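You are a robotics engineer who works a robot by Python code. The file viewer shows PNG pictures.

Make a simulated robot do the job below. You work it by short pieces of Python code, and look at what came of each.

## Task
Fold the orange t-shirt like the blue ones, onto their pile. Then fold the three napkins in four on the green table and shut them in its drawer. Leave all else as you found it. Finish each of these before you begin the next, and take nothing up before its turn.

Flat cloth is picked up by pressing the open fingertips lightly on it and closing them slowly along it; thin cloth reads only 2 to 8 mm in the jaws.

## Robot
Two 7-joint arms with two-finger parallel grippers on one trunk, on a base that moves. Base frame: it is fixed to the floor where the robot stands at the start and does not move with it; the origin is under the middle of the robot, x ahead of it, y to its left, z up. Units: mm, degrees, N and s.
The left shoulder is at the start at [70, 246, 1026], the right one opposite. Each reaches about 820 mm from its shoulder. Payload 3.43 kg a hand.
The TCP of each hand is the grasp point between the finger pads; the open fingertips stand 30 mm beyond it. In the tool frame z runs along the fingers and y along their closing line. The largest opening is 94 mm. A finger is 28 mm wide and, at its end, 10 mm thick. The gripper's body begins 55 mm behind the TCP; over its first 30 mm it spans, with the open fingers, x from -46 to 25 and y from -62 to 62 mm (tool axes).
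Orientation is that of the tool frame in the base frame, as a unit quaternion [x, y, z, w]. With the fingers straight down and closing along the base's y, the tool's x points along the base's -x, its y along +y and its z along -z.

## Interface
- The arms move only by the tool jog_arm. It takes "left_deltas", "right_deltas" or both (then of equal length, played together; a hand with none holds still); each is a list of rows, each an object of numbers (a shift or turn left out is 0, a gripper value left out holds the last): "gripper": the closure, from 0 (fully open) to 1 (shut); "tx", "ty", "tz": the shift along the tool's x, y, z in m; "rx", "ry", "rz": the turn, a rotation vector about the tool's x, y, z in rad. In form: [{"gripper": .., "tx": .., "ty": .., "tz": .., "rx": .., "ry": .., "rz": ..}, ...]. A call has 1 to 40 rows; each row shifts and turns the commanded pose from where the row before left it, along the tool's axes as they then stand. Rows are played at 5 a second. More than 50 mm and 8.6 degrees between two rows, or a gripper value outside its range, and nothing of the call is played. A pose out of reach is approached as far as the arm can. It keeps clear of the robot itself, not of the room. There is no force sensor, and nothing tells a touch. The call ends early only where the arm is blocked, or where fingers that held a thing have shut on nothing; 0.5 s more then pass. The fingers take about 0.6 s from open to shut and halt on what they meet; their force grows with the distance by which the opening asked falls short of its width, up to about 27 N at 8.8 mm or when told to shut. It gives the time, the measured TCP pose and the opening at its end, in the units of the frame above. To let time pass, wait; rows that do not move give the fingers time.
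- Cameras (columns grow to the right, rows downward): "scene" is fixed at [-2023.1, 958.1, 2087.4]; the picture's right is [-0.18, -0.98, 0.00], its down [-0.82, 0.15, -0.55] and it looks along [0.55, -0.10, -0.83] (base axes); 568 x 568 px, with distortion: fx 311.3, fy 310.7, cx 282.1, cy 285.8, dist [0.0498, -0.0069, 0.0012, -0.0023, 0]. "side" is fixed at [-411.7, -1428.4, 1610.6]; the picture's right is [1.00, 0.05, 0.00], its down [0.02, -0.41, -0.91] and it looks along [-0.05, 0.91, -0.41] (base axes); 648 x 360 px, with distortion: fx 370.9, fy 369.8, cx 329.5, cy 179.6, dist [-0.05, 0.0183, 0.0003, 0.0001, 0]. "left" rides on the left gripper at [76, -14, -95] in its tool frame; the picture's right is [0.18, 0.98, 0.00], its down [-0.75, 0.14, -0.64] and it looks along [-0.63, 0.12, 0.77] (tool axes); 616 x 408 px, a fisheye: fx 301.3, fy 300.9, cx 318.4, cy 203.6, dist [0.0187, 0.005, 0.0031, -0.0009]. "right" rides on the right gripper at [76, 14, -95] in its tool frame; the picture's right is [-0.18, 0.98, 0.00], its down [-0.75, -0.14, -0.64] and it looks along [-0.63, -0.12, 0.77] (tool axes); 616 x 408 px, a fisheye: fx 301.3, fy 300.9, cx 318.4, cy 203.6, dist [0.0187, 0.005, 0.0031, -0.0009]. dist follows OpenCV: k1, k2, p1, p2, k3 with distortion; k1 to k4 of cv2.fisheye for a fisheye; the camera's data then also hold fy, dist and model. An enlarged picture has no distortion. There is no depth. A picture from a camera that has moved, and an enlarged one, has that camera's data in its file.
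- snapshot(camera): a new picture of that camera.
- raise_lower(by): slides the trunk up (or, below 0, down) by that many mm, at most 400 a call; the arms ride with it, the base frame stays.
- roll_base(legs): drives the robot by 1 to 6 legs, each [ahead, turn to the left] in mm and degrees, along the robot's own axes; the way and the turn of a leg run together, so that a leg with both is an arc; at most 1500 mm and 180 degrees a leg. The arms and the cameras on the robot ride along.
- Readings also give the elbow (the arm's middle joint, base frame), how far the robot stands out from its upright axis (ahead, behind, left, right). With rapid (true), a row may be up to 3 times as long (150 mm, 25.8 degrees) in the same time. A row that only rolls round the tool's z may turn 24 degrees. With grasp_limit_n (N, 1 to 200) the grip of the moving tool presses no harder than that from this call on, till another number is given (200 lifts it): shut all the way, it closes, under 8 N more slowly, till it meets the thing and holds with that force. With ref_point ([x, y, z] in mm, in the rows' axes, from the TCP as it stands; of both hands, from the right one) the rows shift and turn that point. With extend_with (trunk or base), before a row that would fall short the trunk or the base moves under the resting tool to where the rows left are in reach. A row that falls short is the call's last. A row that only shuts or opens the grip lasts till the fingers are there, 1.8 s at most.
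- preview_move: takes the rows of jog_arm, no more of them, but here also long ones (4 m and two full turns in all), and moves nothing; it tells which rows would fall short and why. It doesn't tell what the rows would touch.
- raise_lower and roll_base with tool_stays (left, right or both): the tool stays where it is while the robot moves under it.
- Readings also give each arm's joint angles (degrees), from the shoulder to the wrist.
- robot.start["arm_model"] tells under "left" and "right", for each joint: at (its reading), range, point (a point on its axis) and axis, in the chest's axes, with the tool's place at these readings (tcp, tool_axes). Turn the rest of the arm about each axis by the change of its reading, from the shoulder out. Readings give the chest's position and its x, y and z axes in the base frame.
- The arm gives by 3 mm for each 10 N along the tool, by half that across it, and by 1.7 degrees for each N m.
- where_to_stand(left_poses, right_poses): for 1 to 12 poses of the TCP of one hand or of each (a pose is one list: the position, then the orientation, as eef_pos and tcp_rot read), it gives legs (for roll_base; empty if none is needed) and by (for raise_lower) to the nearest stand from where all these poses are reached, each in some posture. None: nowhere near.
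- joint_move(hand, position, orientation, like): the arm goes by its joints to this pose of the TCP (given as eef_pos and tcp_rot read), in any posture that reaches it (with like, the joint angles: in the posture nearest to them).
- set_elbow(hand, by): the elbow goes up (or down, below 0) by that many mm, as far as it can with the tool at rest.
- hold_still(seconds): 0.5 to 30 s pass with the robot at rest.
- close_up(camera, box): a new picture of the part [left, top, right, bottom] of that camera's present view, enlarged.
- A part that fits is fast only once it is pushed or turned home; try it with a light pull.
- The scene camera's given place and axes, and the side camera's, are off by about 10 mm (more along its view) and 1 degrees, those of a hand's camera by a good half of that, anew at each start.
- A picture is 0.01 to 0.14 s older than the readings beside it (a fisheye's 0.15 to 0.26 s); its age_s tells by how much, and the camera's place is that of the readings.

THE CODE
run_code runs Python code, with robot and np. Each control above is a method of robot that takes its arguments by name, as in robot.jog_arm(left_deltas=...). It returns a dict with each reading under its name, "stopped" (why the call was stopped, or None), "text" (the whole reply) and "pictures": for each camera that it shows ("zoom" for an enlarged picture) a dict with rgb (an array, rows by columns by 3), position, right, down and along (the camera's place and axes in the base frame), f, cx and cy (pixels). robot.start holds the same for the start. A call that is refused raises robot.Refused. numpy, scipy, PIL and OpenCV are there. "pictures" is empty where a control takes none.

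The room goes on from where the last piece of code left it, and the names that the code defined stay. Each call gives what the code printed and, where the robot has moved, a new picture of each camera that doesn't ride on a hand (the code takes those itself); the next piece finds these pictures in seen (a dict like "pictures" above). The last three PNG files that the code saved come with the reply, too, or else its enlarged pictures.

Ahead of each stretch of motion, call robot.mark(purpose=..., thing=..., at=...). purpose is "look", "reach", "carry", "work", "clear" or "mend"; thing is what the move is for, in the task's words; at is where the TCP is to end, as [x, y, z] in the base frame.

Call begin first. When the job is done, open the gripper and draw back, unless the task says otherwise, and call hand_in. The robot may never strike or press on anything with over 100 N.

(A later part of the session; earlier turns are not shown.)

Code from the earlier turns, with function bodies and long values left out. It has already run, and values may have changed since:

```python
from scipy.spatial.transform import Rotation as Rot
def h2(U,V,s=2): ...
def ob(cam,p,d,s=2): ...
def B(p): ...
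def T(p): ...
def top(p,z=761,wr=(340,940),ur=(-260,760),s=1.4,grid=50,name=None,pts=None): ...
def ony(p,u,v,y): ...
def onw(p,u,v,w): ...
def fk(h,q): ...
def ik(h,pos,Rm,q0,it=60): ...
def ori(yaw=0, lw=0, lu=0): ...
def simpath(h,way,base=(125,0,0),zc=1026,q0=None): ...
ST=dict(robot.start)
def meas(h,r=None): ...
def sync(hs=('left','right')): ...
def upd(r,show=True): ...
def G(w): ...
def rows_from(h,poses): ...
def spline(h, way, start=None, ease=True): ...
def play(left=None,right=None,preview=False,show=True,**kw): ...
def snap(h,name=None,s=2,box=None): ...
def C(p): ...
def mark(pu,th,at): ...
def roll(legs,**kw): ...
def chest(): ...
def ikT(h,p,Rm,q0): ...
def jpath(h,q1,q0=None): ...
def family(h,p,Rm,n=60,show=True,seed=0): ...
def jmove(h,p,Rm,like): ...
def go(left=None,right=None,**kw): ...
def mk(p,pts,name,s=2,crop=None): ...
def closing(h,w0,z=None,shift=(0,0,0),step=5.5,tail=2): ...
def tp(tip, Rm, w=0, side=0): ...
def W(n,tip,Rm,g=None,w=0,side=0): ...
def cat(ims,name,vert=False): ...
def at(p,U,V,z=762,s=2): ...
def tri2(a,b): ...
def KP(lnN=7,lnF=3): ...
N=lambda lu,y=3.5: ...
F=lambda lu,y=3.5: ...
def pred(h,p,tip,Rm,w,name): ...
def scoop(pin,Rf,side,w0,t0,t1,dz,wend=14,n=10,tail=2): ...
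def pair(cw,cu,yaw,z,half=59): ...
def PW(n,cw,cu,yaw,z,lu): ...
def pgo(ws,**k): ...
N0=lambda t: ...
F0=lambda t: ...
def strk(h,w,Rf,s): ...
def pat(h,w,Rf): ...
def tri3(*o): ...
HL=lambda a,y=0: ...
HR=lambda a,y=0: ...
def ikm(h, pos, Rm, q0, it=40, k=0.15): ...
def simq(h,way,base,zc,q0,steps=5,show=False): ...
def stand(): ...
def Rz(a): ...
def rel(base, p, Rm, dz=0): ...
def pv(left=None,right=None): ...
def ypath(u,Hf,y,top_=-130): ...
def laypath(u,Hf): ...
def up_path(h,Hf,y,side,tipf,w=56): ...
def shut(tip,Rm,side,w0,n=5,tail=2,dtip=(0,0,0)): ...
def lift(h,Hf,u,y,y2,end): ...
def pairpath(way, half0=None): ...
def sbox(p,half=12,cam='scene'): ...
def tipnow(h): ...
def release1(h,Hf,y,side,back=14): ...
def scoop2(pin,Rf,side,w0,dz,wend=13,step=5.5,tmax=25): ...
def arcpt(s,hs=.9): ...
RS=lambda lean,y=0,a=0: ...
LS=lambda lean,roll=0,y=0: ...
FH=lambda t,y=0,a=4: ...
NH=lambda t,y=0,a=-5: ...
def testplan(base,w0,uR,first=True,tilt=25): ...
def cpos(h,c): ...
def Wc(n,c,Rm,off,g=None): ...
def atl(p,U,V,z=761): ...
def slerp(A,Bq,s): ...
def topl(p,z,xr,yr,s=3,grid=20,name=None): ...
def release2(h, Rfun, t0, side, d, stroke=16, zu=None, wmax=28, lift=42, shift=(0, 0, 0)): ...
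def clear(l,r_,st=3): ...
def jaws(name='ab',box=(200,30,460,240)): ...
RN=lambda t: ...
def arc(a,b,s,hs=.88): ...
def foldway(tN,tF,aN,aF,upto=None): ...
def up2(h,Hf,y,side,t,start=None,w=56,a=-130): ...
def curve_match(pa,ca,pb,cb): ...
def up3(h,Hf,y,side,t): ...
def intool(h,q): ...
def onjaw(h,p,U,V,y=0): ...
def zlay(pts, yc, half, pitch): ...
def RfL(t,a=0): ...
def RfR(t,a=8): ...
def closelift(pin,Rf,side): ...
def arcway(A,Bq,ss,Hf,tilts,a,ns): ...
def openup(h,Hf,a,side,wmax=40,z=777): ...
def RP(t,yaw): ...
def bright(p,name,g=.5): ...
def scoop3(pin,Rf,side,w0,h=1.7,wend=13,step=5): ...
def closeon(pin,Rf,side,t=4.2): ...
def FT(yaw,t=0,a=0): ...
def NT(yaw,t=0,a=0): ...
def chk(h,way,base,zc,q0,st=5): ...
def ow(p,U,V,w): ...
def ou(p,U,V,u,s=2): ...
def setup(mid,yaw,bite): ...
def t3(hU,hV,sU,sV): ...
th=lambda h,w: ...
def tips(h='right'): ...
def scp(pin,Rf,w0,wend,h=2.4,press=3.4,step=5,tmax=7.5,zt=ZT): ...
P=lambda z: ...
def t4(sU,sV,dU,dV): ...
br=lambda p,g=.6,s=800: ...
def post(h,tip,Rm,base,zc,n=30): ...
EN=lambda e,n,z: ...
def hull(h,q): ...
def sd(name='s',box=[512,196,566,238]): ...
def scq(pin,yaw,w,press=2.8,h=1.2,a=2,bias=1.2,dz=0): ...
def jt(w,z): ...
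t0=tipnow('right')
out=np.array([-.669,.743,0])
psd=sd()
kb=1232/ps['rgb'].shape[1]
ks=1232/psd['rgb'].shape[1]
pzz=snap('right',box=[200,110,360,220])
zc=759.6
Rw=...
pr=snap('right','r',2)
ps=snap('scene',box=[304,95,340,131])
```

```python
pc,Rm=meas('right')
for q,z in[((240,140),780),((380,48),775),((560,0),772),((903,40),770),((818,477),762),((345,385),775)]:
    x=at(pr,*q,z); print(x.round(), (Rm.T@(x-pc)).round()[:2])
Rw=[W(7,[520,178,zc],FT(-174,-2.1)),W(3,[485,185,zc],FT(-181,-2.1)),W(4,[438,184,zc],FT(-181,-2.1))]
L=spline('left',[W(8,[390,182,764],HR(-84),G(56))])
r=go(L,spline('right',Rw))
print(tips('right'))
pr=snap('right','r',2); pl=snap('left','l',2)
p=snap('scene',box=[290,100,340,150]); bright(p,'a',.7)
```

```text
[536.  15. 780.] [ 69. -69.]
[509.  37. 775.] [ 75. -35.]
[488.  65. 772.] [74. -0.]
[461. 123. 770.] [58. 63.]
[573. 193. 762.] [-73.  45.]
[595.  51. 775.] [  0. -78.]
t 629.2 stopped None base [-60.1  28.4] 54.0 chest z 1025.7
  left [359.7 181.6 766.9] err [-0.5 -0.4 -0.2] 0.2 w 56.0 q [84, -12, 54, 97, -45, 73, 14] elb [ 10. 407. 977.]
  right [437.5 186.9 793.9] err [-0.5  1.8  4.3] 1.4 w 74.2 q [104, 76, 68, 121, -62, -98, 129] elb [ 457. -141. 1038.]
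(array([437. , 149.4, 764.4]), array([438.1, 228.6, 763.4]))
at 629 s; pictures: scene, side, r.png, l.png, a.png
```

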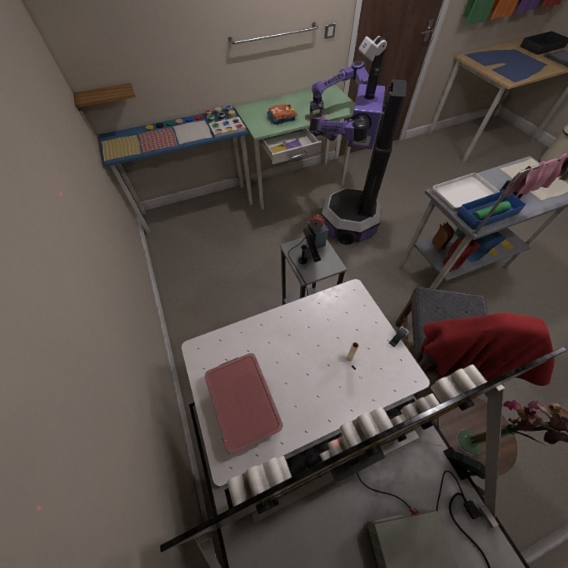

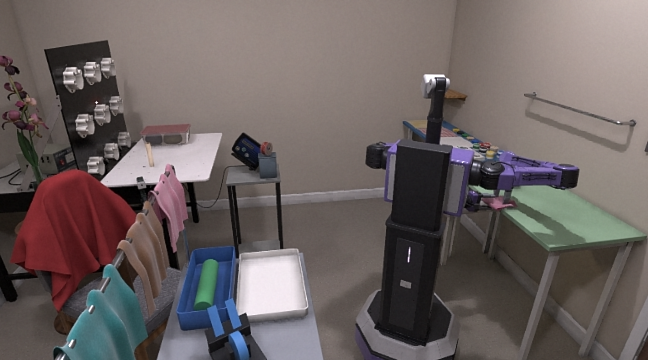

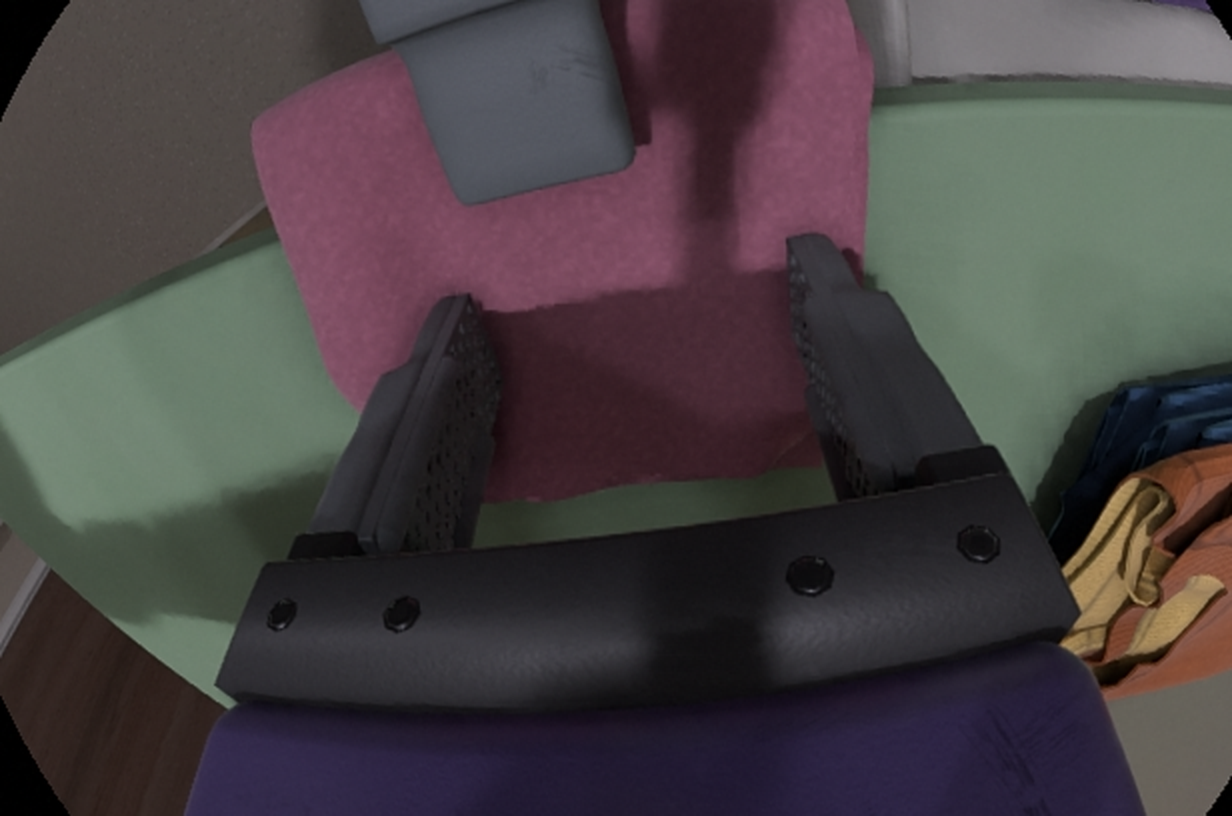

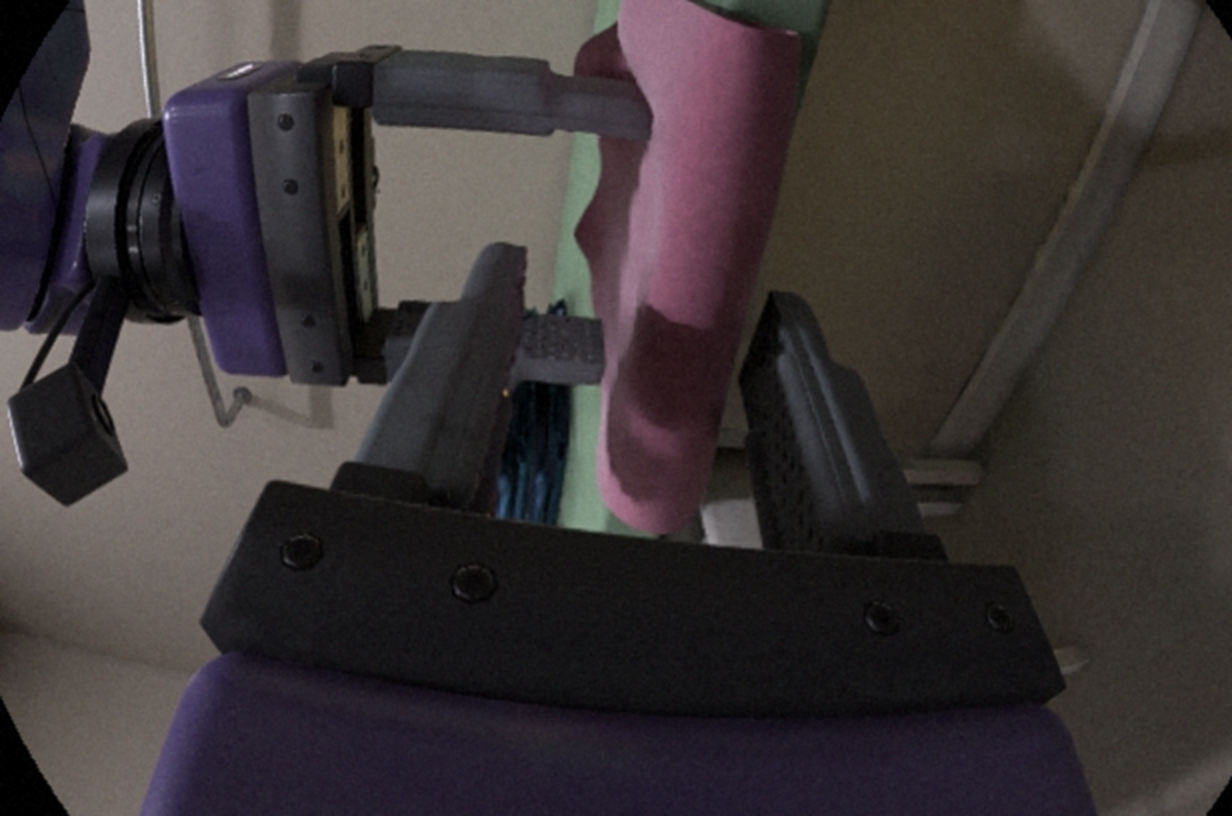

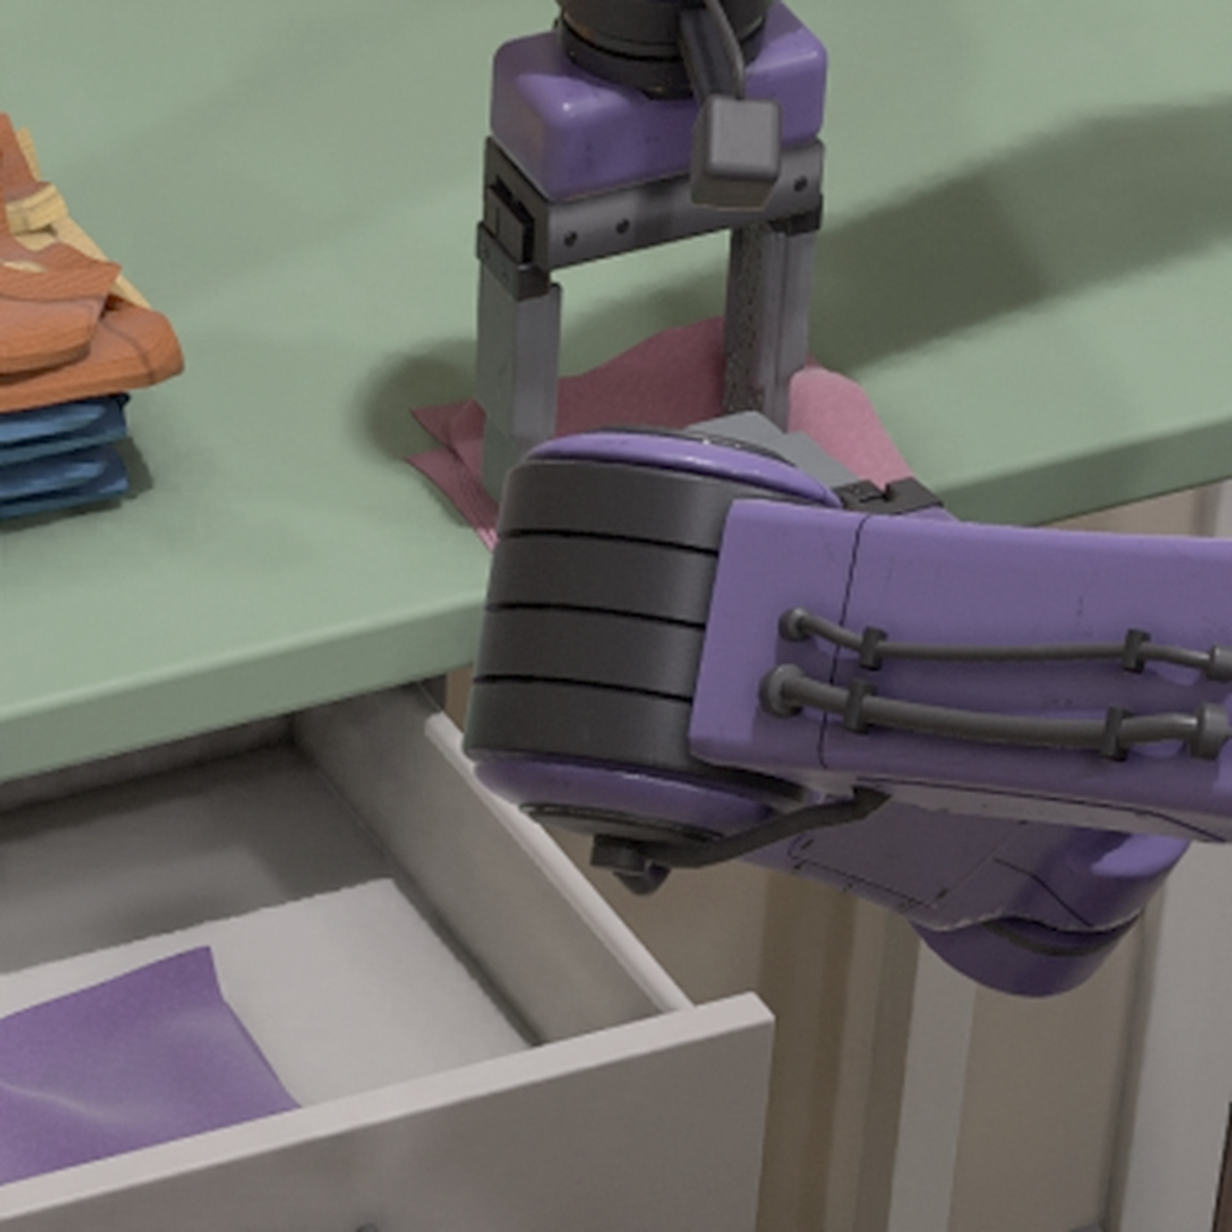

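```python
mark('reach','pink napkin',tp([392.5,182,762.5],HR(-84)))
R1=HR(-84)
L=spline('left',[W(2,[391,182,762.5],R1,G(34)),W(4,[392.5,182,762.5],R1,1.0)])
L+= [L[-1]]*1
r=go(L,None)
pl=snap('left','l',2); pr=snap('right','r',2)
```

```text
t 636.2 stopped None base [-60.1  28.4] 54.0 chest z 1025.7
  left [362.3 182.3 764.9] err [-0.4  0.3 -0.7] 0.3 w 6.4 q [83, -12, 54, 96, -45, 73, 15] elb [ 10. 404. 975.]
  right [437.2 186.5 793.9] err [-0.8  1.4  4.3] 1.4 w 74.2 q [104, 76, 68, 121, -62, -98, 129] elb [ 457. -142. 1038.]
at 636 s; pictures: scene, side, l.png, r.png
```

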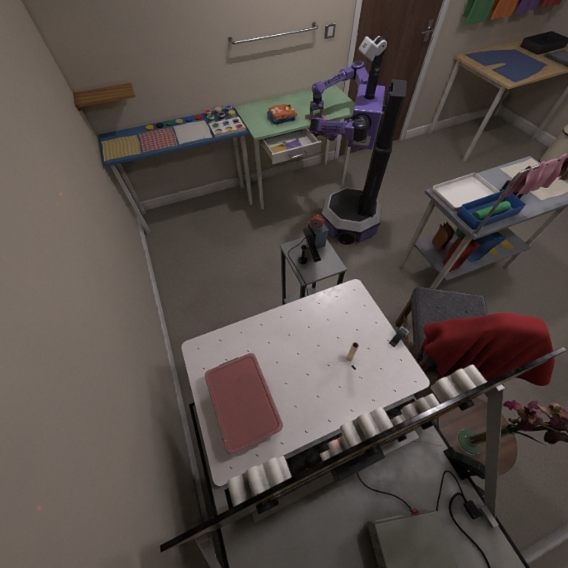

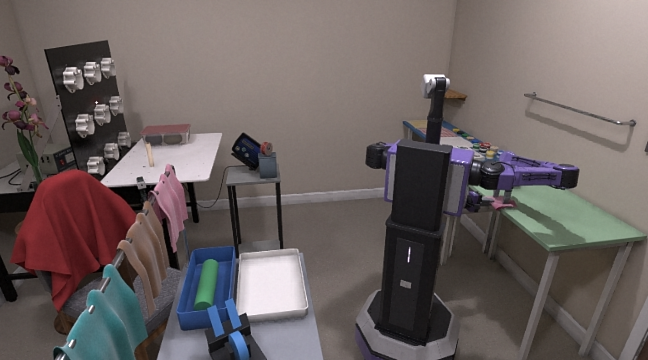

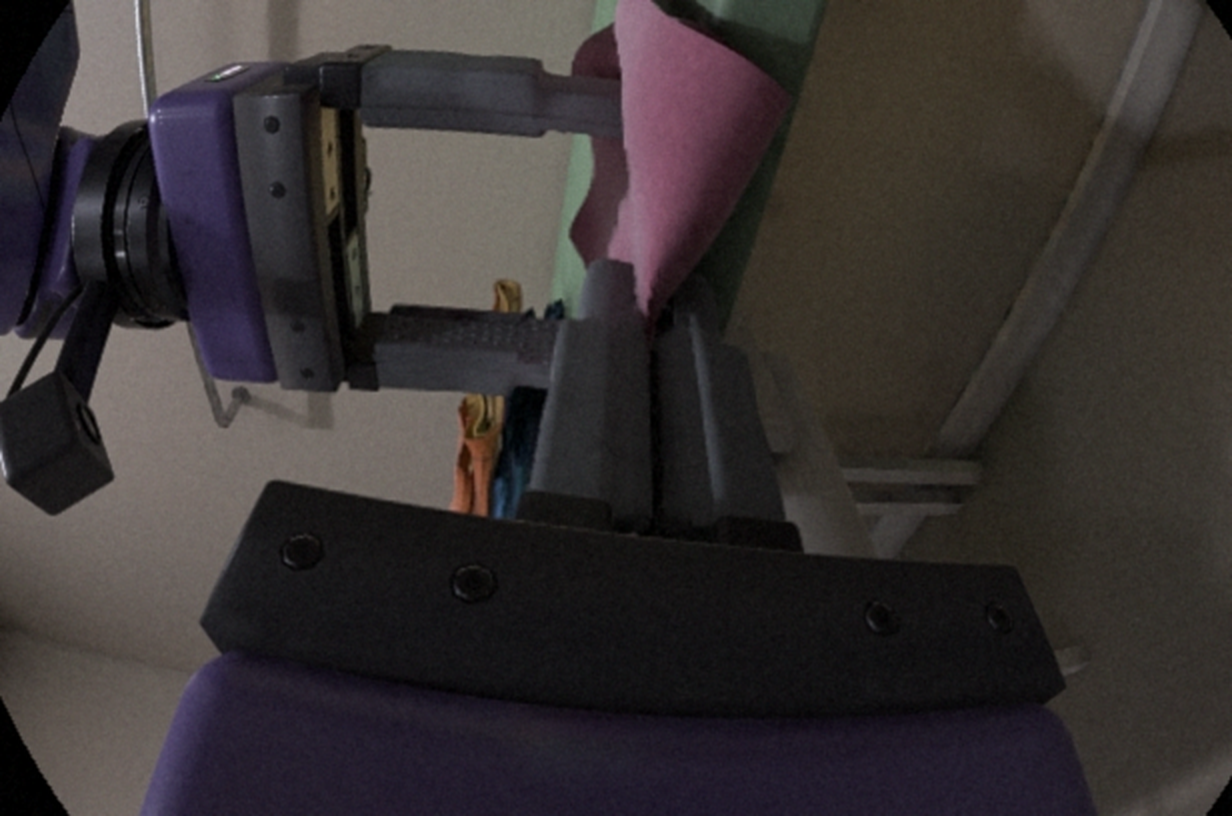

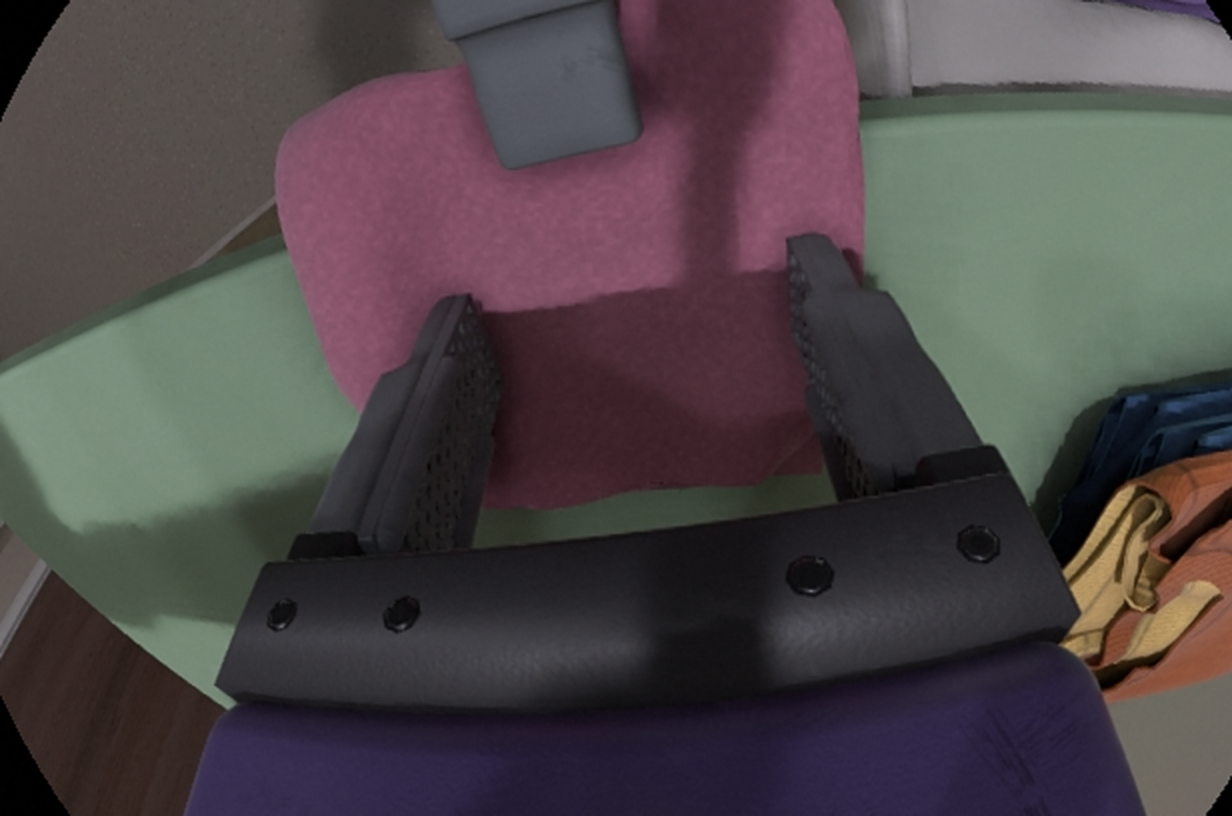

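```python
Rw=[W(2,[438,184,792],FT(-181,-1)),W(3,[490,150,850],FT(-181)),W(6,[590,10,860],FT(-181))]
Lw=[W(7,[392.5,182,762.5],HR(-84)),W(3,[402,182,800],HR(-82)),W(4,[445,182,856],HR(-78)),W(4,[490,182,890],HR(-74))]
print(simq('left',[(w[1],w[2]) for w in Lw],stand(),1025,ST['left_joint angles'],5,True))
print(simq('right',[(w[1],w[2]) for w in Rw],stand(),1025,ST['right_joint angles'],5,True))
mark('mend','pink napkin',Lw[-1][1])
r=go(spline('left',Lw),spline('right',Rw))
pr=snap('right','r',2); pl=snap('left','l',2)
psd=sd('s',[478,170,542,224])
```

```text
left [363. 182. 766.] err 0.0 [ 56.   2.  76.  96. -51.  55.  -8.] marg 25.0 2 elbow [-64. 409. 856.] wrist [174. 182. 786.]
left [372. 182. 804.] err 0.0 [ 61.   1.  78. 100. -40.  58. -14.] marg 24.0 2 elbow [-50. 418. 880.] wrist [184. 182. 831.]
left [416. 182. 862.] err 0.0 [ 71.  -6.  83.  95. -21.  57. -22.] marg 17.0 2 elbow [-13. 412. 927.] wrist [230. 182. 902.]
left [461. 182. 898.] err 0.0 [ 77. -13.  87.  84.  -5.  53. -29.] marg 10.0 2 elbow [ 16. 391. 964.] wrist [279. 182. 951.]
(np.float64(0.0009707767819647431), np.float64(9.866663456377045), array([ 77.4, -13.1,  87.2,  83.9,  -4.6,  52.9, -28.7]))
right [438. 185. 822.] err 0.0 [ 107.   77.   69.  122.  -56. -103.  132.] marg 22.0 4 elbow [ 458. -146. 1043.] wrist [ 438.  188. 1012.]
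right [490. 150. 880.] err 0.0 [ 114.   84.   73.  117.  -46. -116.  127.] marg 27.0 4 elbow [ 444. -181. 1040.] wrist [ 490.  150. 1070.]
right [590.  10. 890.] err 0.2 [ 106.  102.   86.  107.  -45. -127.  105.] marg 37.0 4 elbow [ 396. -256. 1014.] wrist [ 590.   10. 1080.]
(np.float64(0.17428112951896724), np.float64(22.230237297250056), array([ 105.8,  102.5,   85.5,  107.3,  -45.1, -126.7,  104.9]))
t 640.3 stopped None base [-60.1  28.4] 54.0 chest z 1027.5
  left [461.3 181.9 897.7] err [ 0.1 -0.1 -0.6] 0.2 w 6.4 q [100, -18, 70, 84, 1, 48, 1] elb [  30.  379. 1064.]
  right [589.7   9.3 889.7] err [-0.3 -0.7 -0.3] 1.1 w 74.2 q [114, 104, 79, 107, -46, -128, 104] elb [ 392. -256. 1006.]
at 641 s; pictures: scene, side, r.png, l.png, s.png
```

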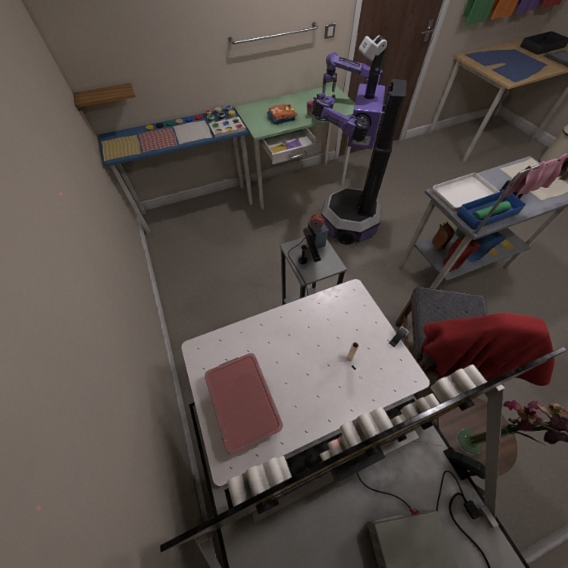

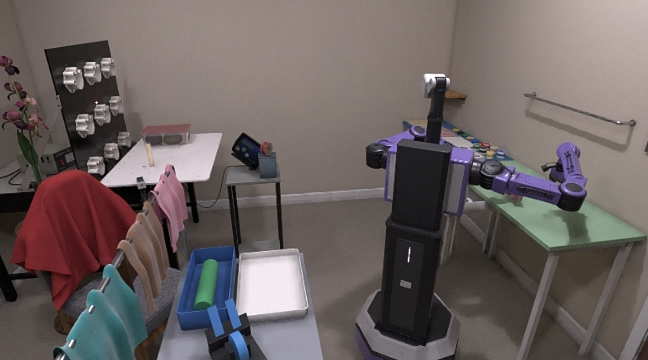

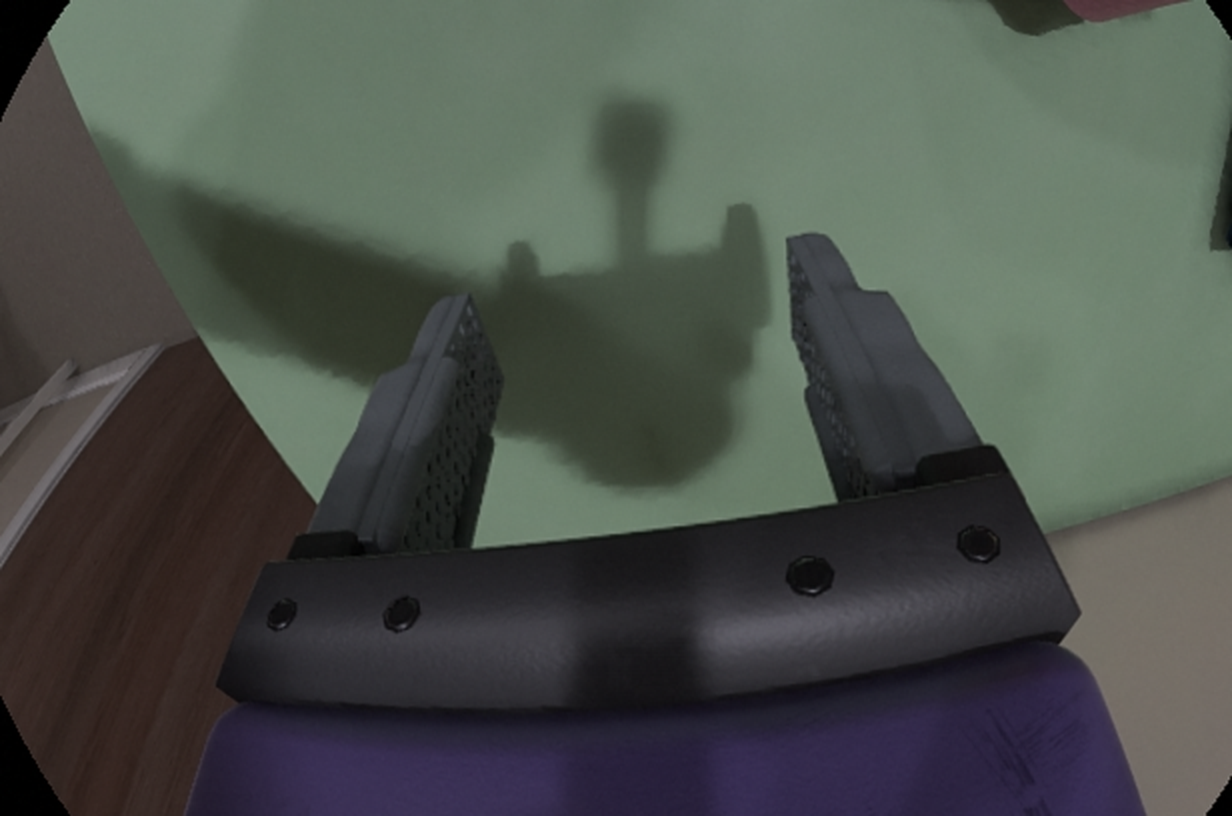

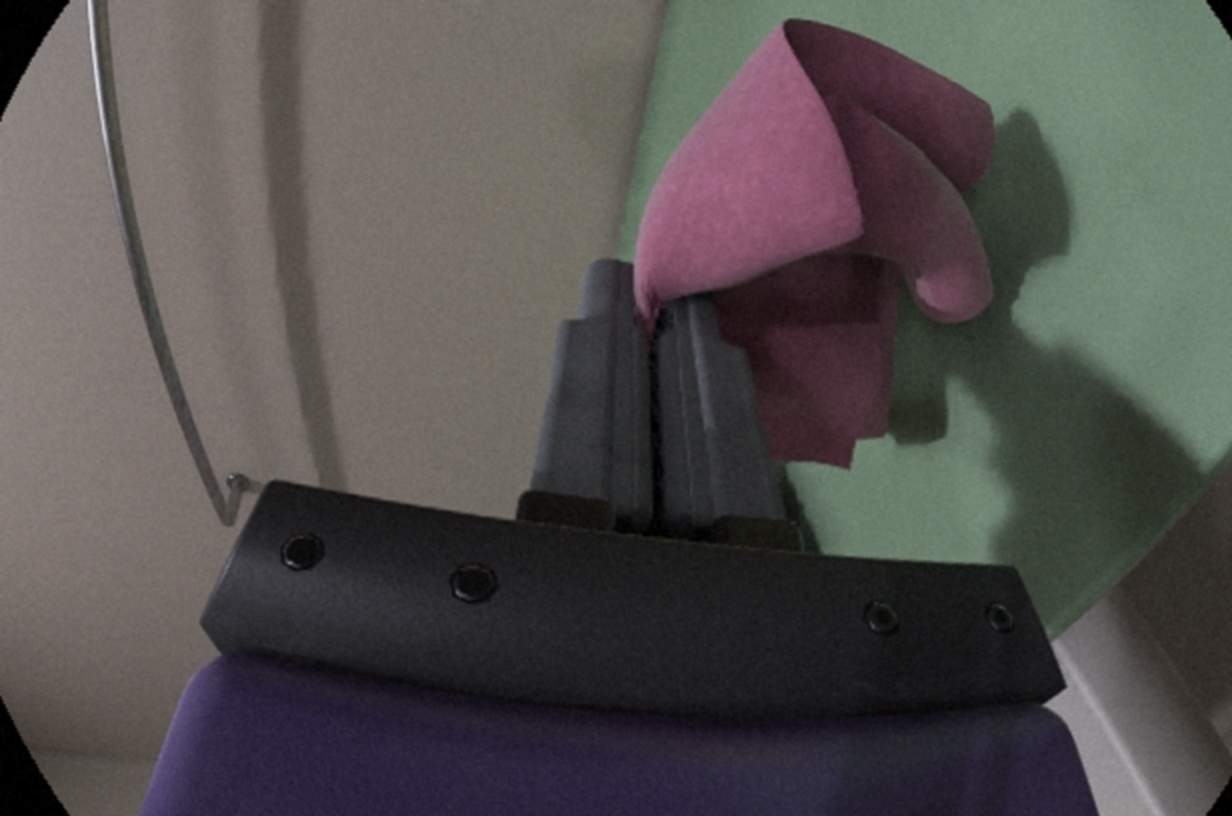

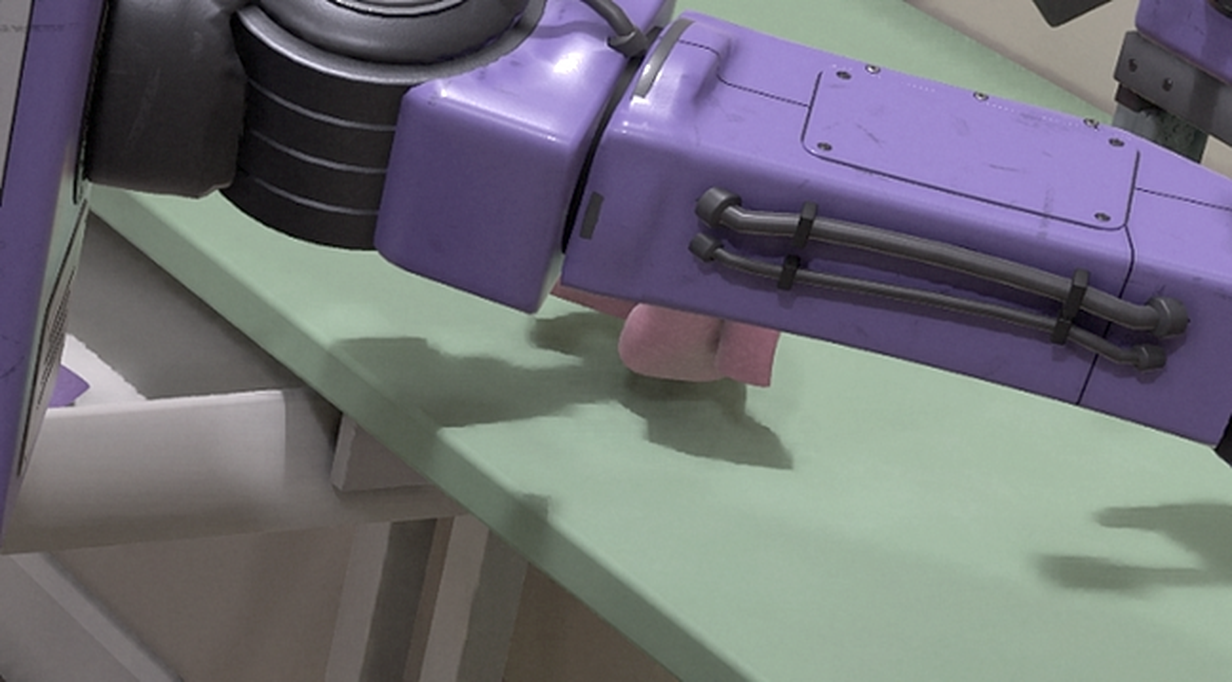

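```python
pzz=snap('left',box=[300,0,540,240]); bright(pzz,'z',.6)
ps=snap('scene',box=[298,92,334,128]); bright(ps,'a',.7)
kz=1232/pzz['rgb'].shape[1]; ks=1232/psd['rgb'].shape[1]
print('F1',tri2((pl,992,112,2),(psd,770,385,ks)))
print('F2',tri2((pl,965,315,2),(psd,620,350,ks)),tri2((pl,990,290,2),(psd,635,372,ks)))
print(C(pl)['position'],T(C(pl)['position']))
```

```text
F1 (array([503.2, 113. , 793.4]), [1.5, 1.5])
F2 (array([488. , 176.3, 779.6]), [1.3, 1.3]) (array([487.5, 165.4, 775.1]), [0.7, 0.7])
[341.5 187.9 938. ] [374.2 108.9 938. ]
at 641 s; pictures: z.png, a.png
```

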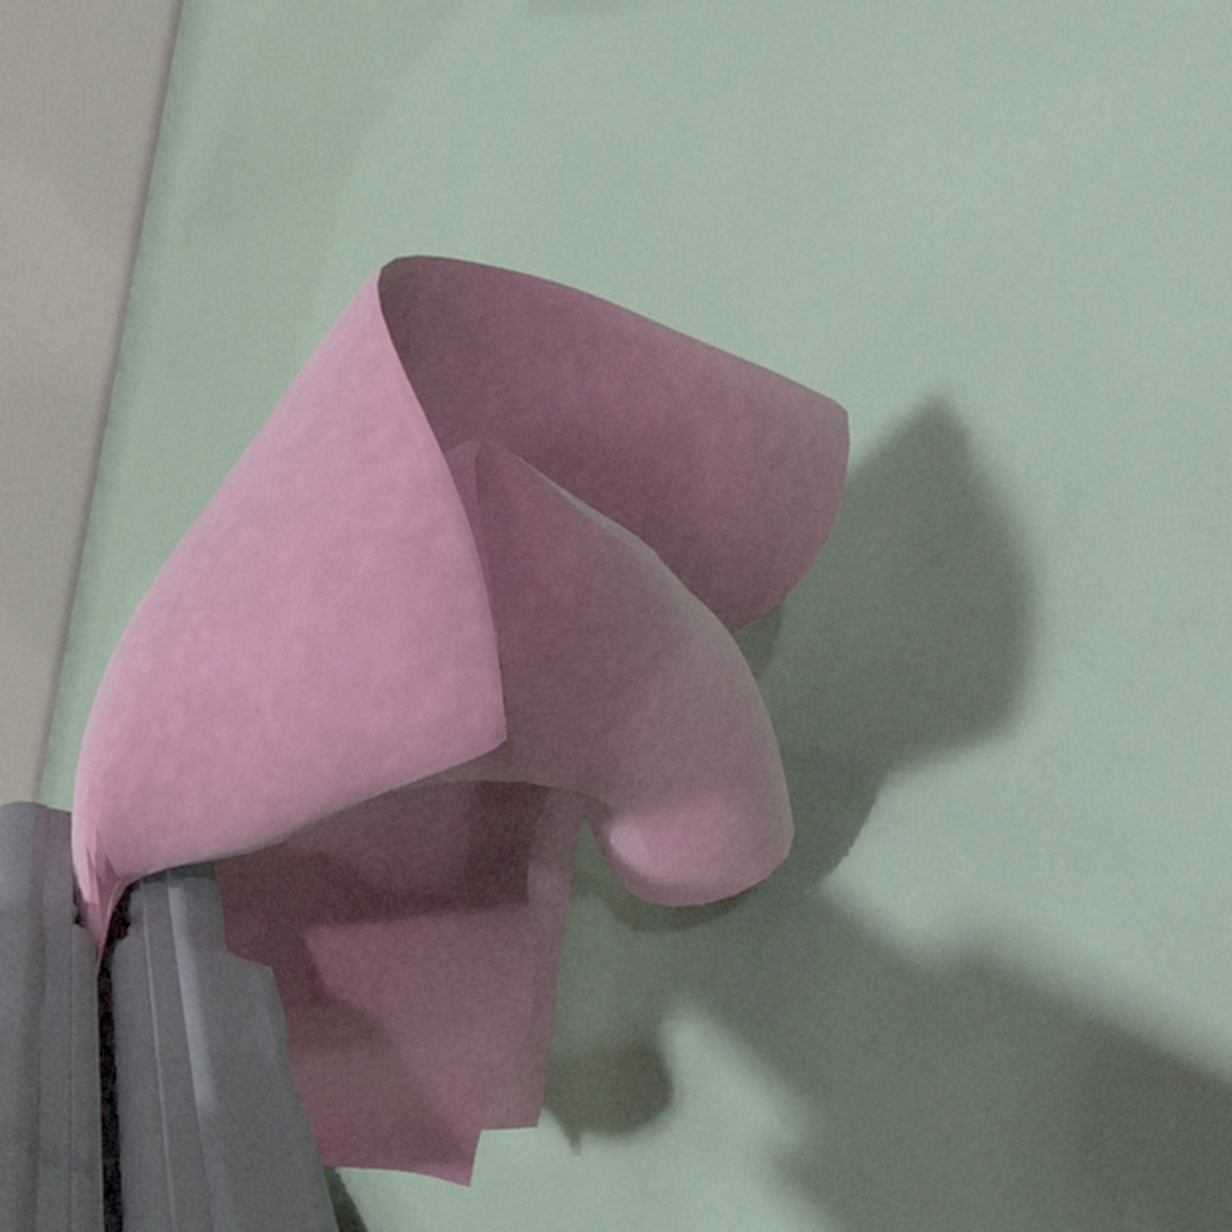

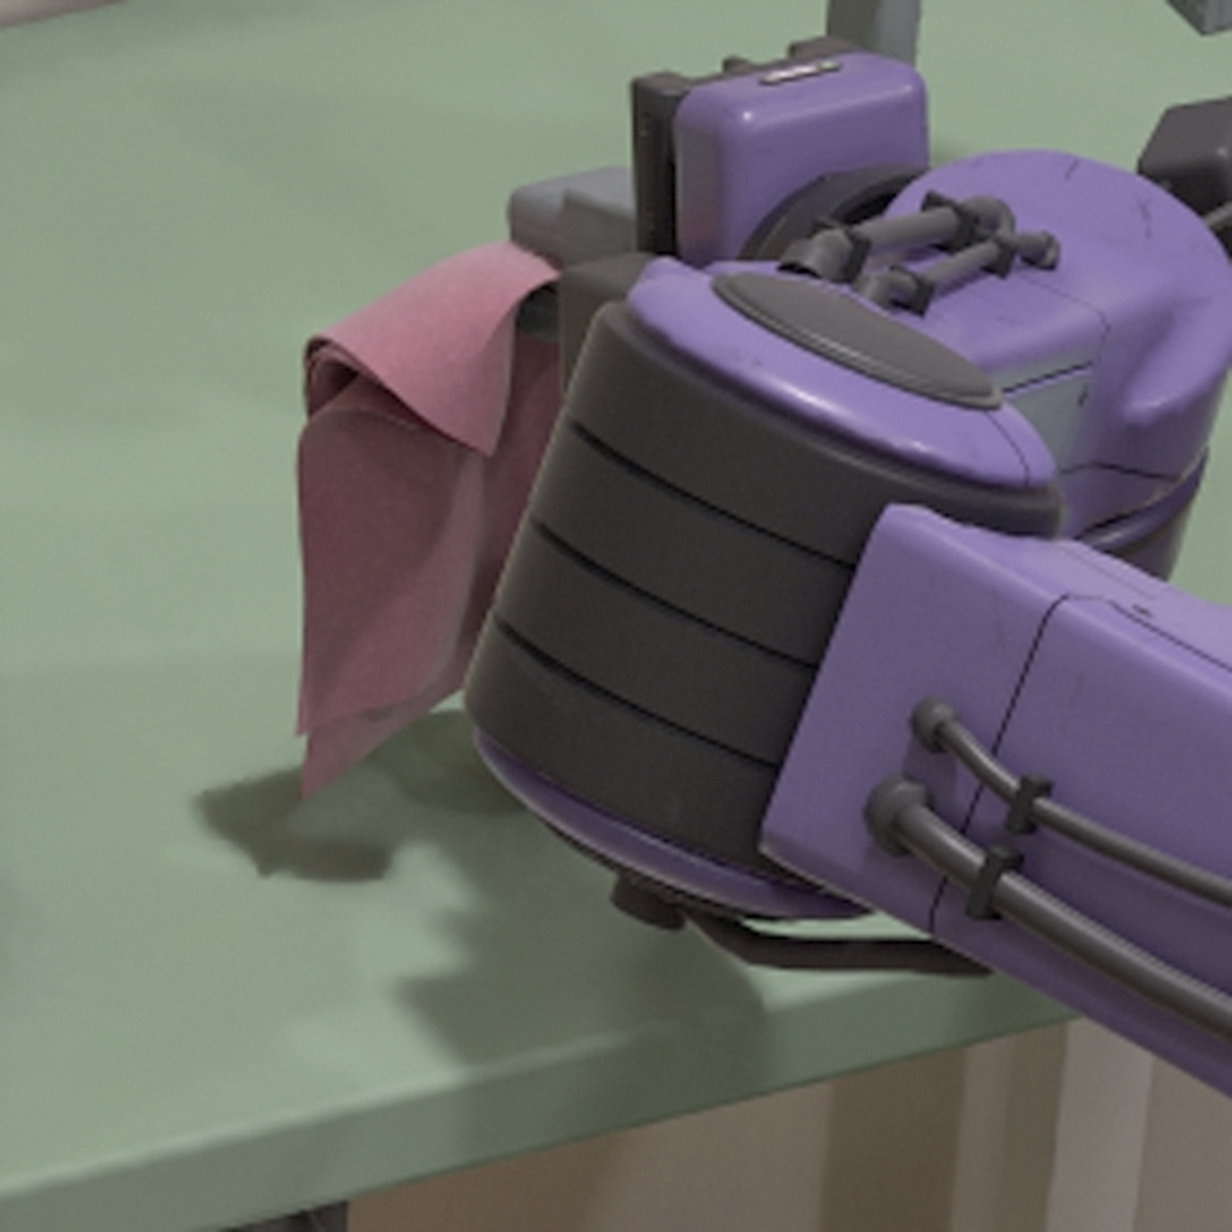

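```python
Rx=lambda a:Rot.from_rotvec([np.radians(a),0,0]).as_matrix()
Lw=[W(6,[440,182,888],Rx(18)@HR(-74))]
chk_=[W(6,[440,182,888],Rx(18)@HR(-74)),W(6,[440,330,870],Rx(18)@HR(-74)),W(6,[400,356,840],HR(-66)),W(6,[358,356,780],HR(-54))]
print(simq('left',[(w[1],w[2]) for w in chk_],stand(),1025,ST['left_joint angles'],5,True))
r=go(spline('left',Lw),None)
pl=snap('left','l',2)
psd=sd('s',[472,176,526,222]); ps=snap('scene',box=[298,96,334,132]); bright(ps,'a',.7)
```

```text
left [411. 179. 896.] err 0.0 [ 77.  -8.  85.  97. -15.  68. -46.] marg 15.0 2 elbow [  1. 410. 958.] wrist [229. 163. 946.]
left [411. 327. 878.] err 0.0 [ 76.   9.  88.  96.  -6.  46. -45.] marg 32.0 2 elbow [-68. 468. 952.] wrist [229. 311. 928.]
left [373. 356. 852.] err 0.0 [ 76.  18.  89. 100.  15.  40. -43.] marg 41.0 2 elbow [-108.  490.  954.] wrist [199. 356. 930.]
left [334. 356. 798.] err 0.0 [ 79.  21.  82. 104.  25.  45. -49.] marg 40.0 4 elbow [-119.  497.  968.] wrist [180. 356. 909.]
(np.float64(0.0029243409954968556), np.float64(14.655393253051274), array([ 79.1,  21.1,  82. , 103.7,  24.6,  44.9, -48.6]))
t 642.7 stopped None base [-60.1  28.4] 54.0 chest z 1027.1
  left [411.1 179.6 895.1] err [-0.1  0.1 -0.8] 0.2 w 6.4 q [110, -17, 66, 97, -2, 62, -8] elb [  23.  373. 1109.]
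  right [589.8   9.3 889.7] err [-0.2 -0.7 -0.3] 1.1 w 74.2 q [114, 104, 79, 107, -46, -128, 105] elb [ 392. -256. 1006.]
at 643 s; pictures: scene, side, l.png, s.png, a.png
```

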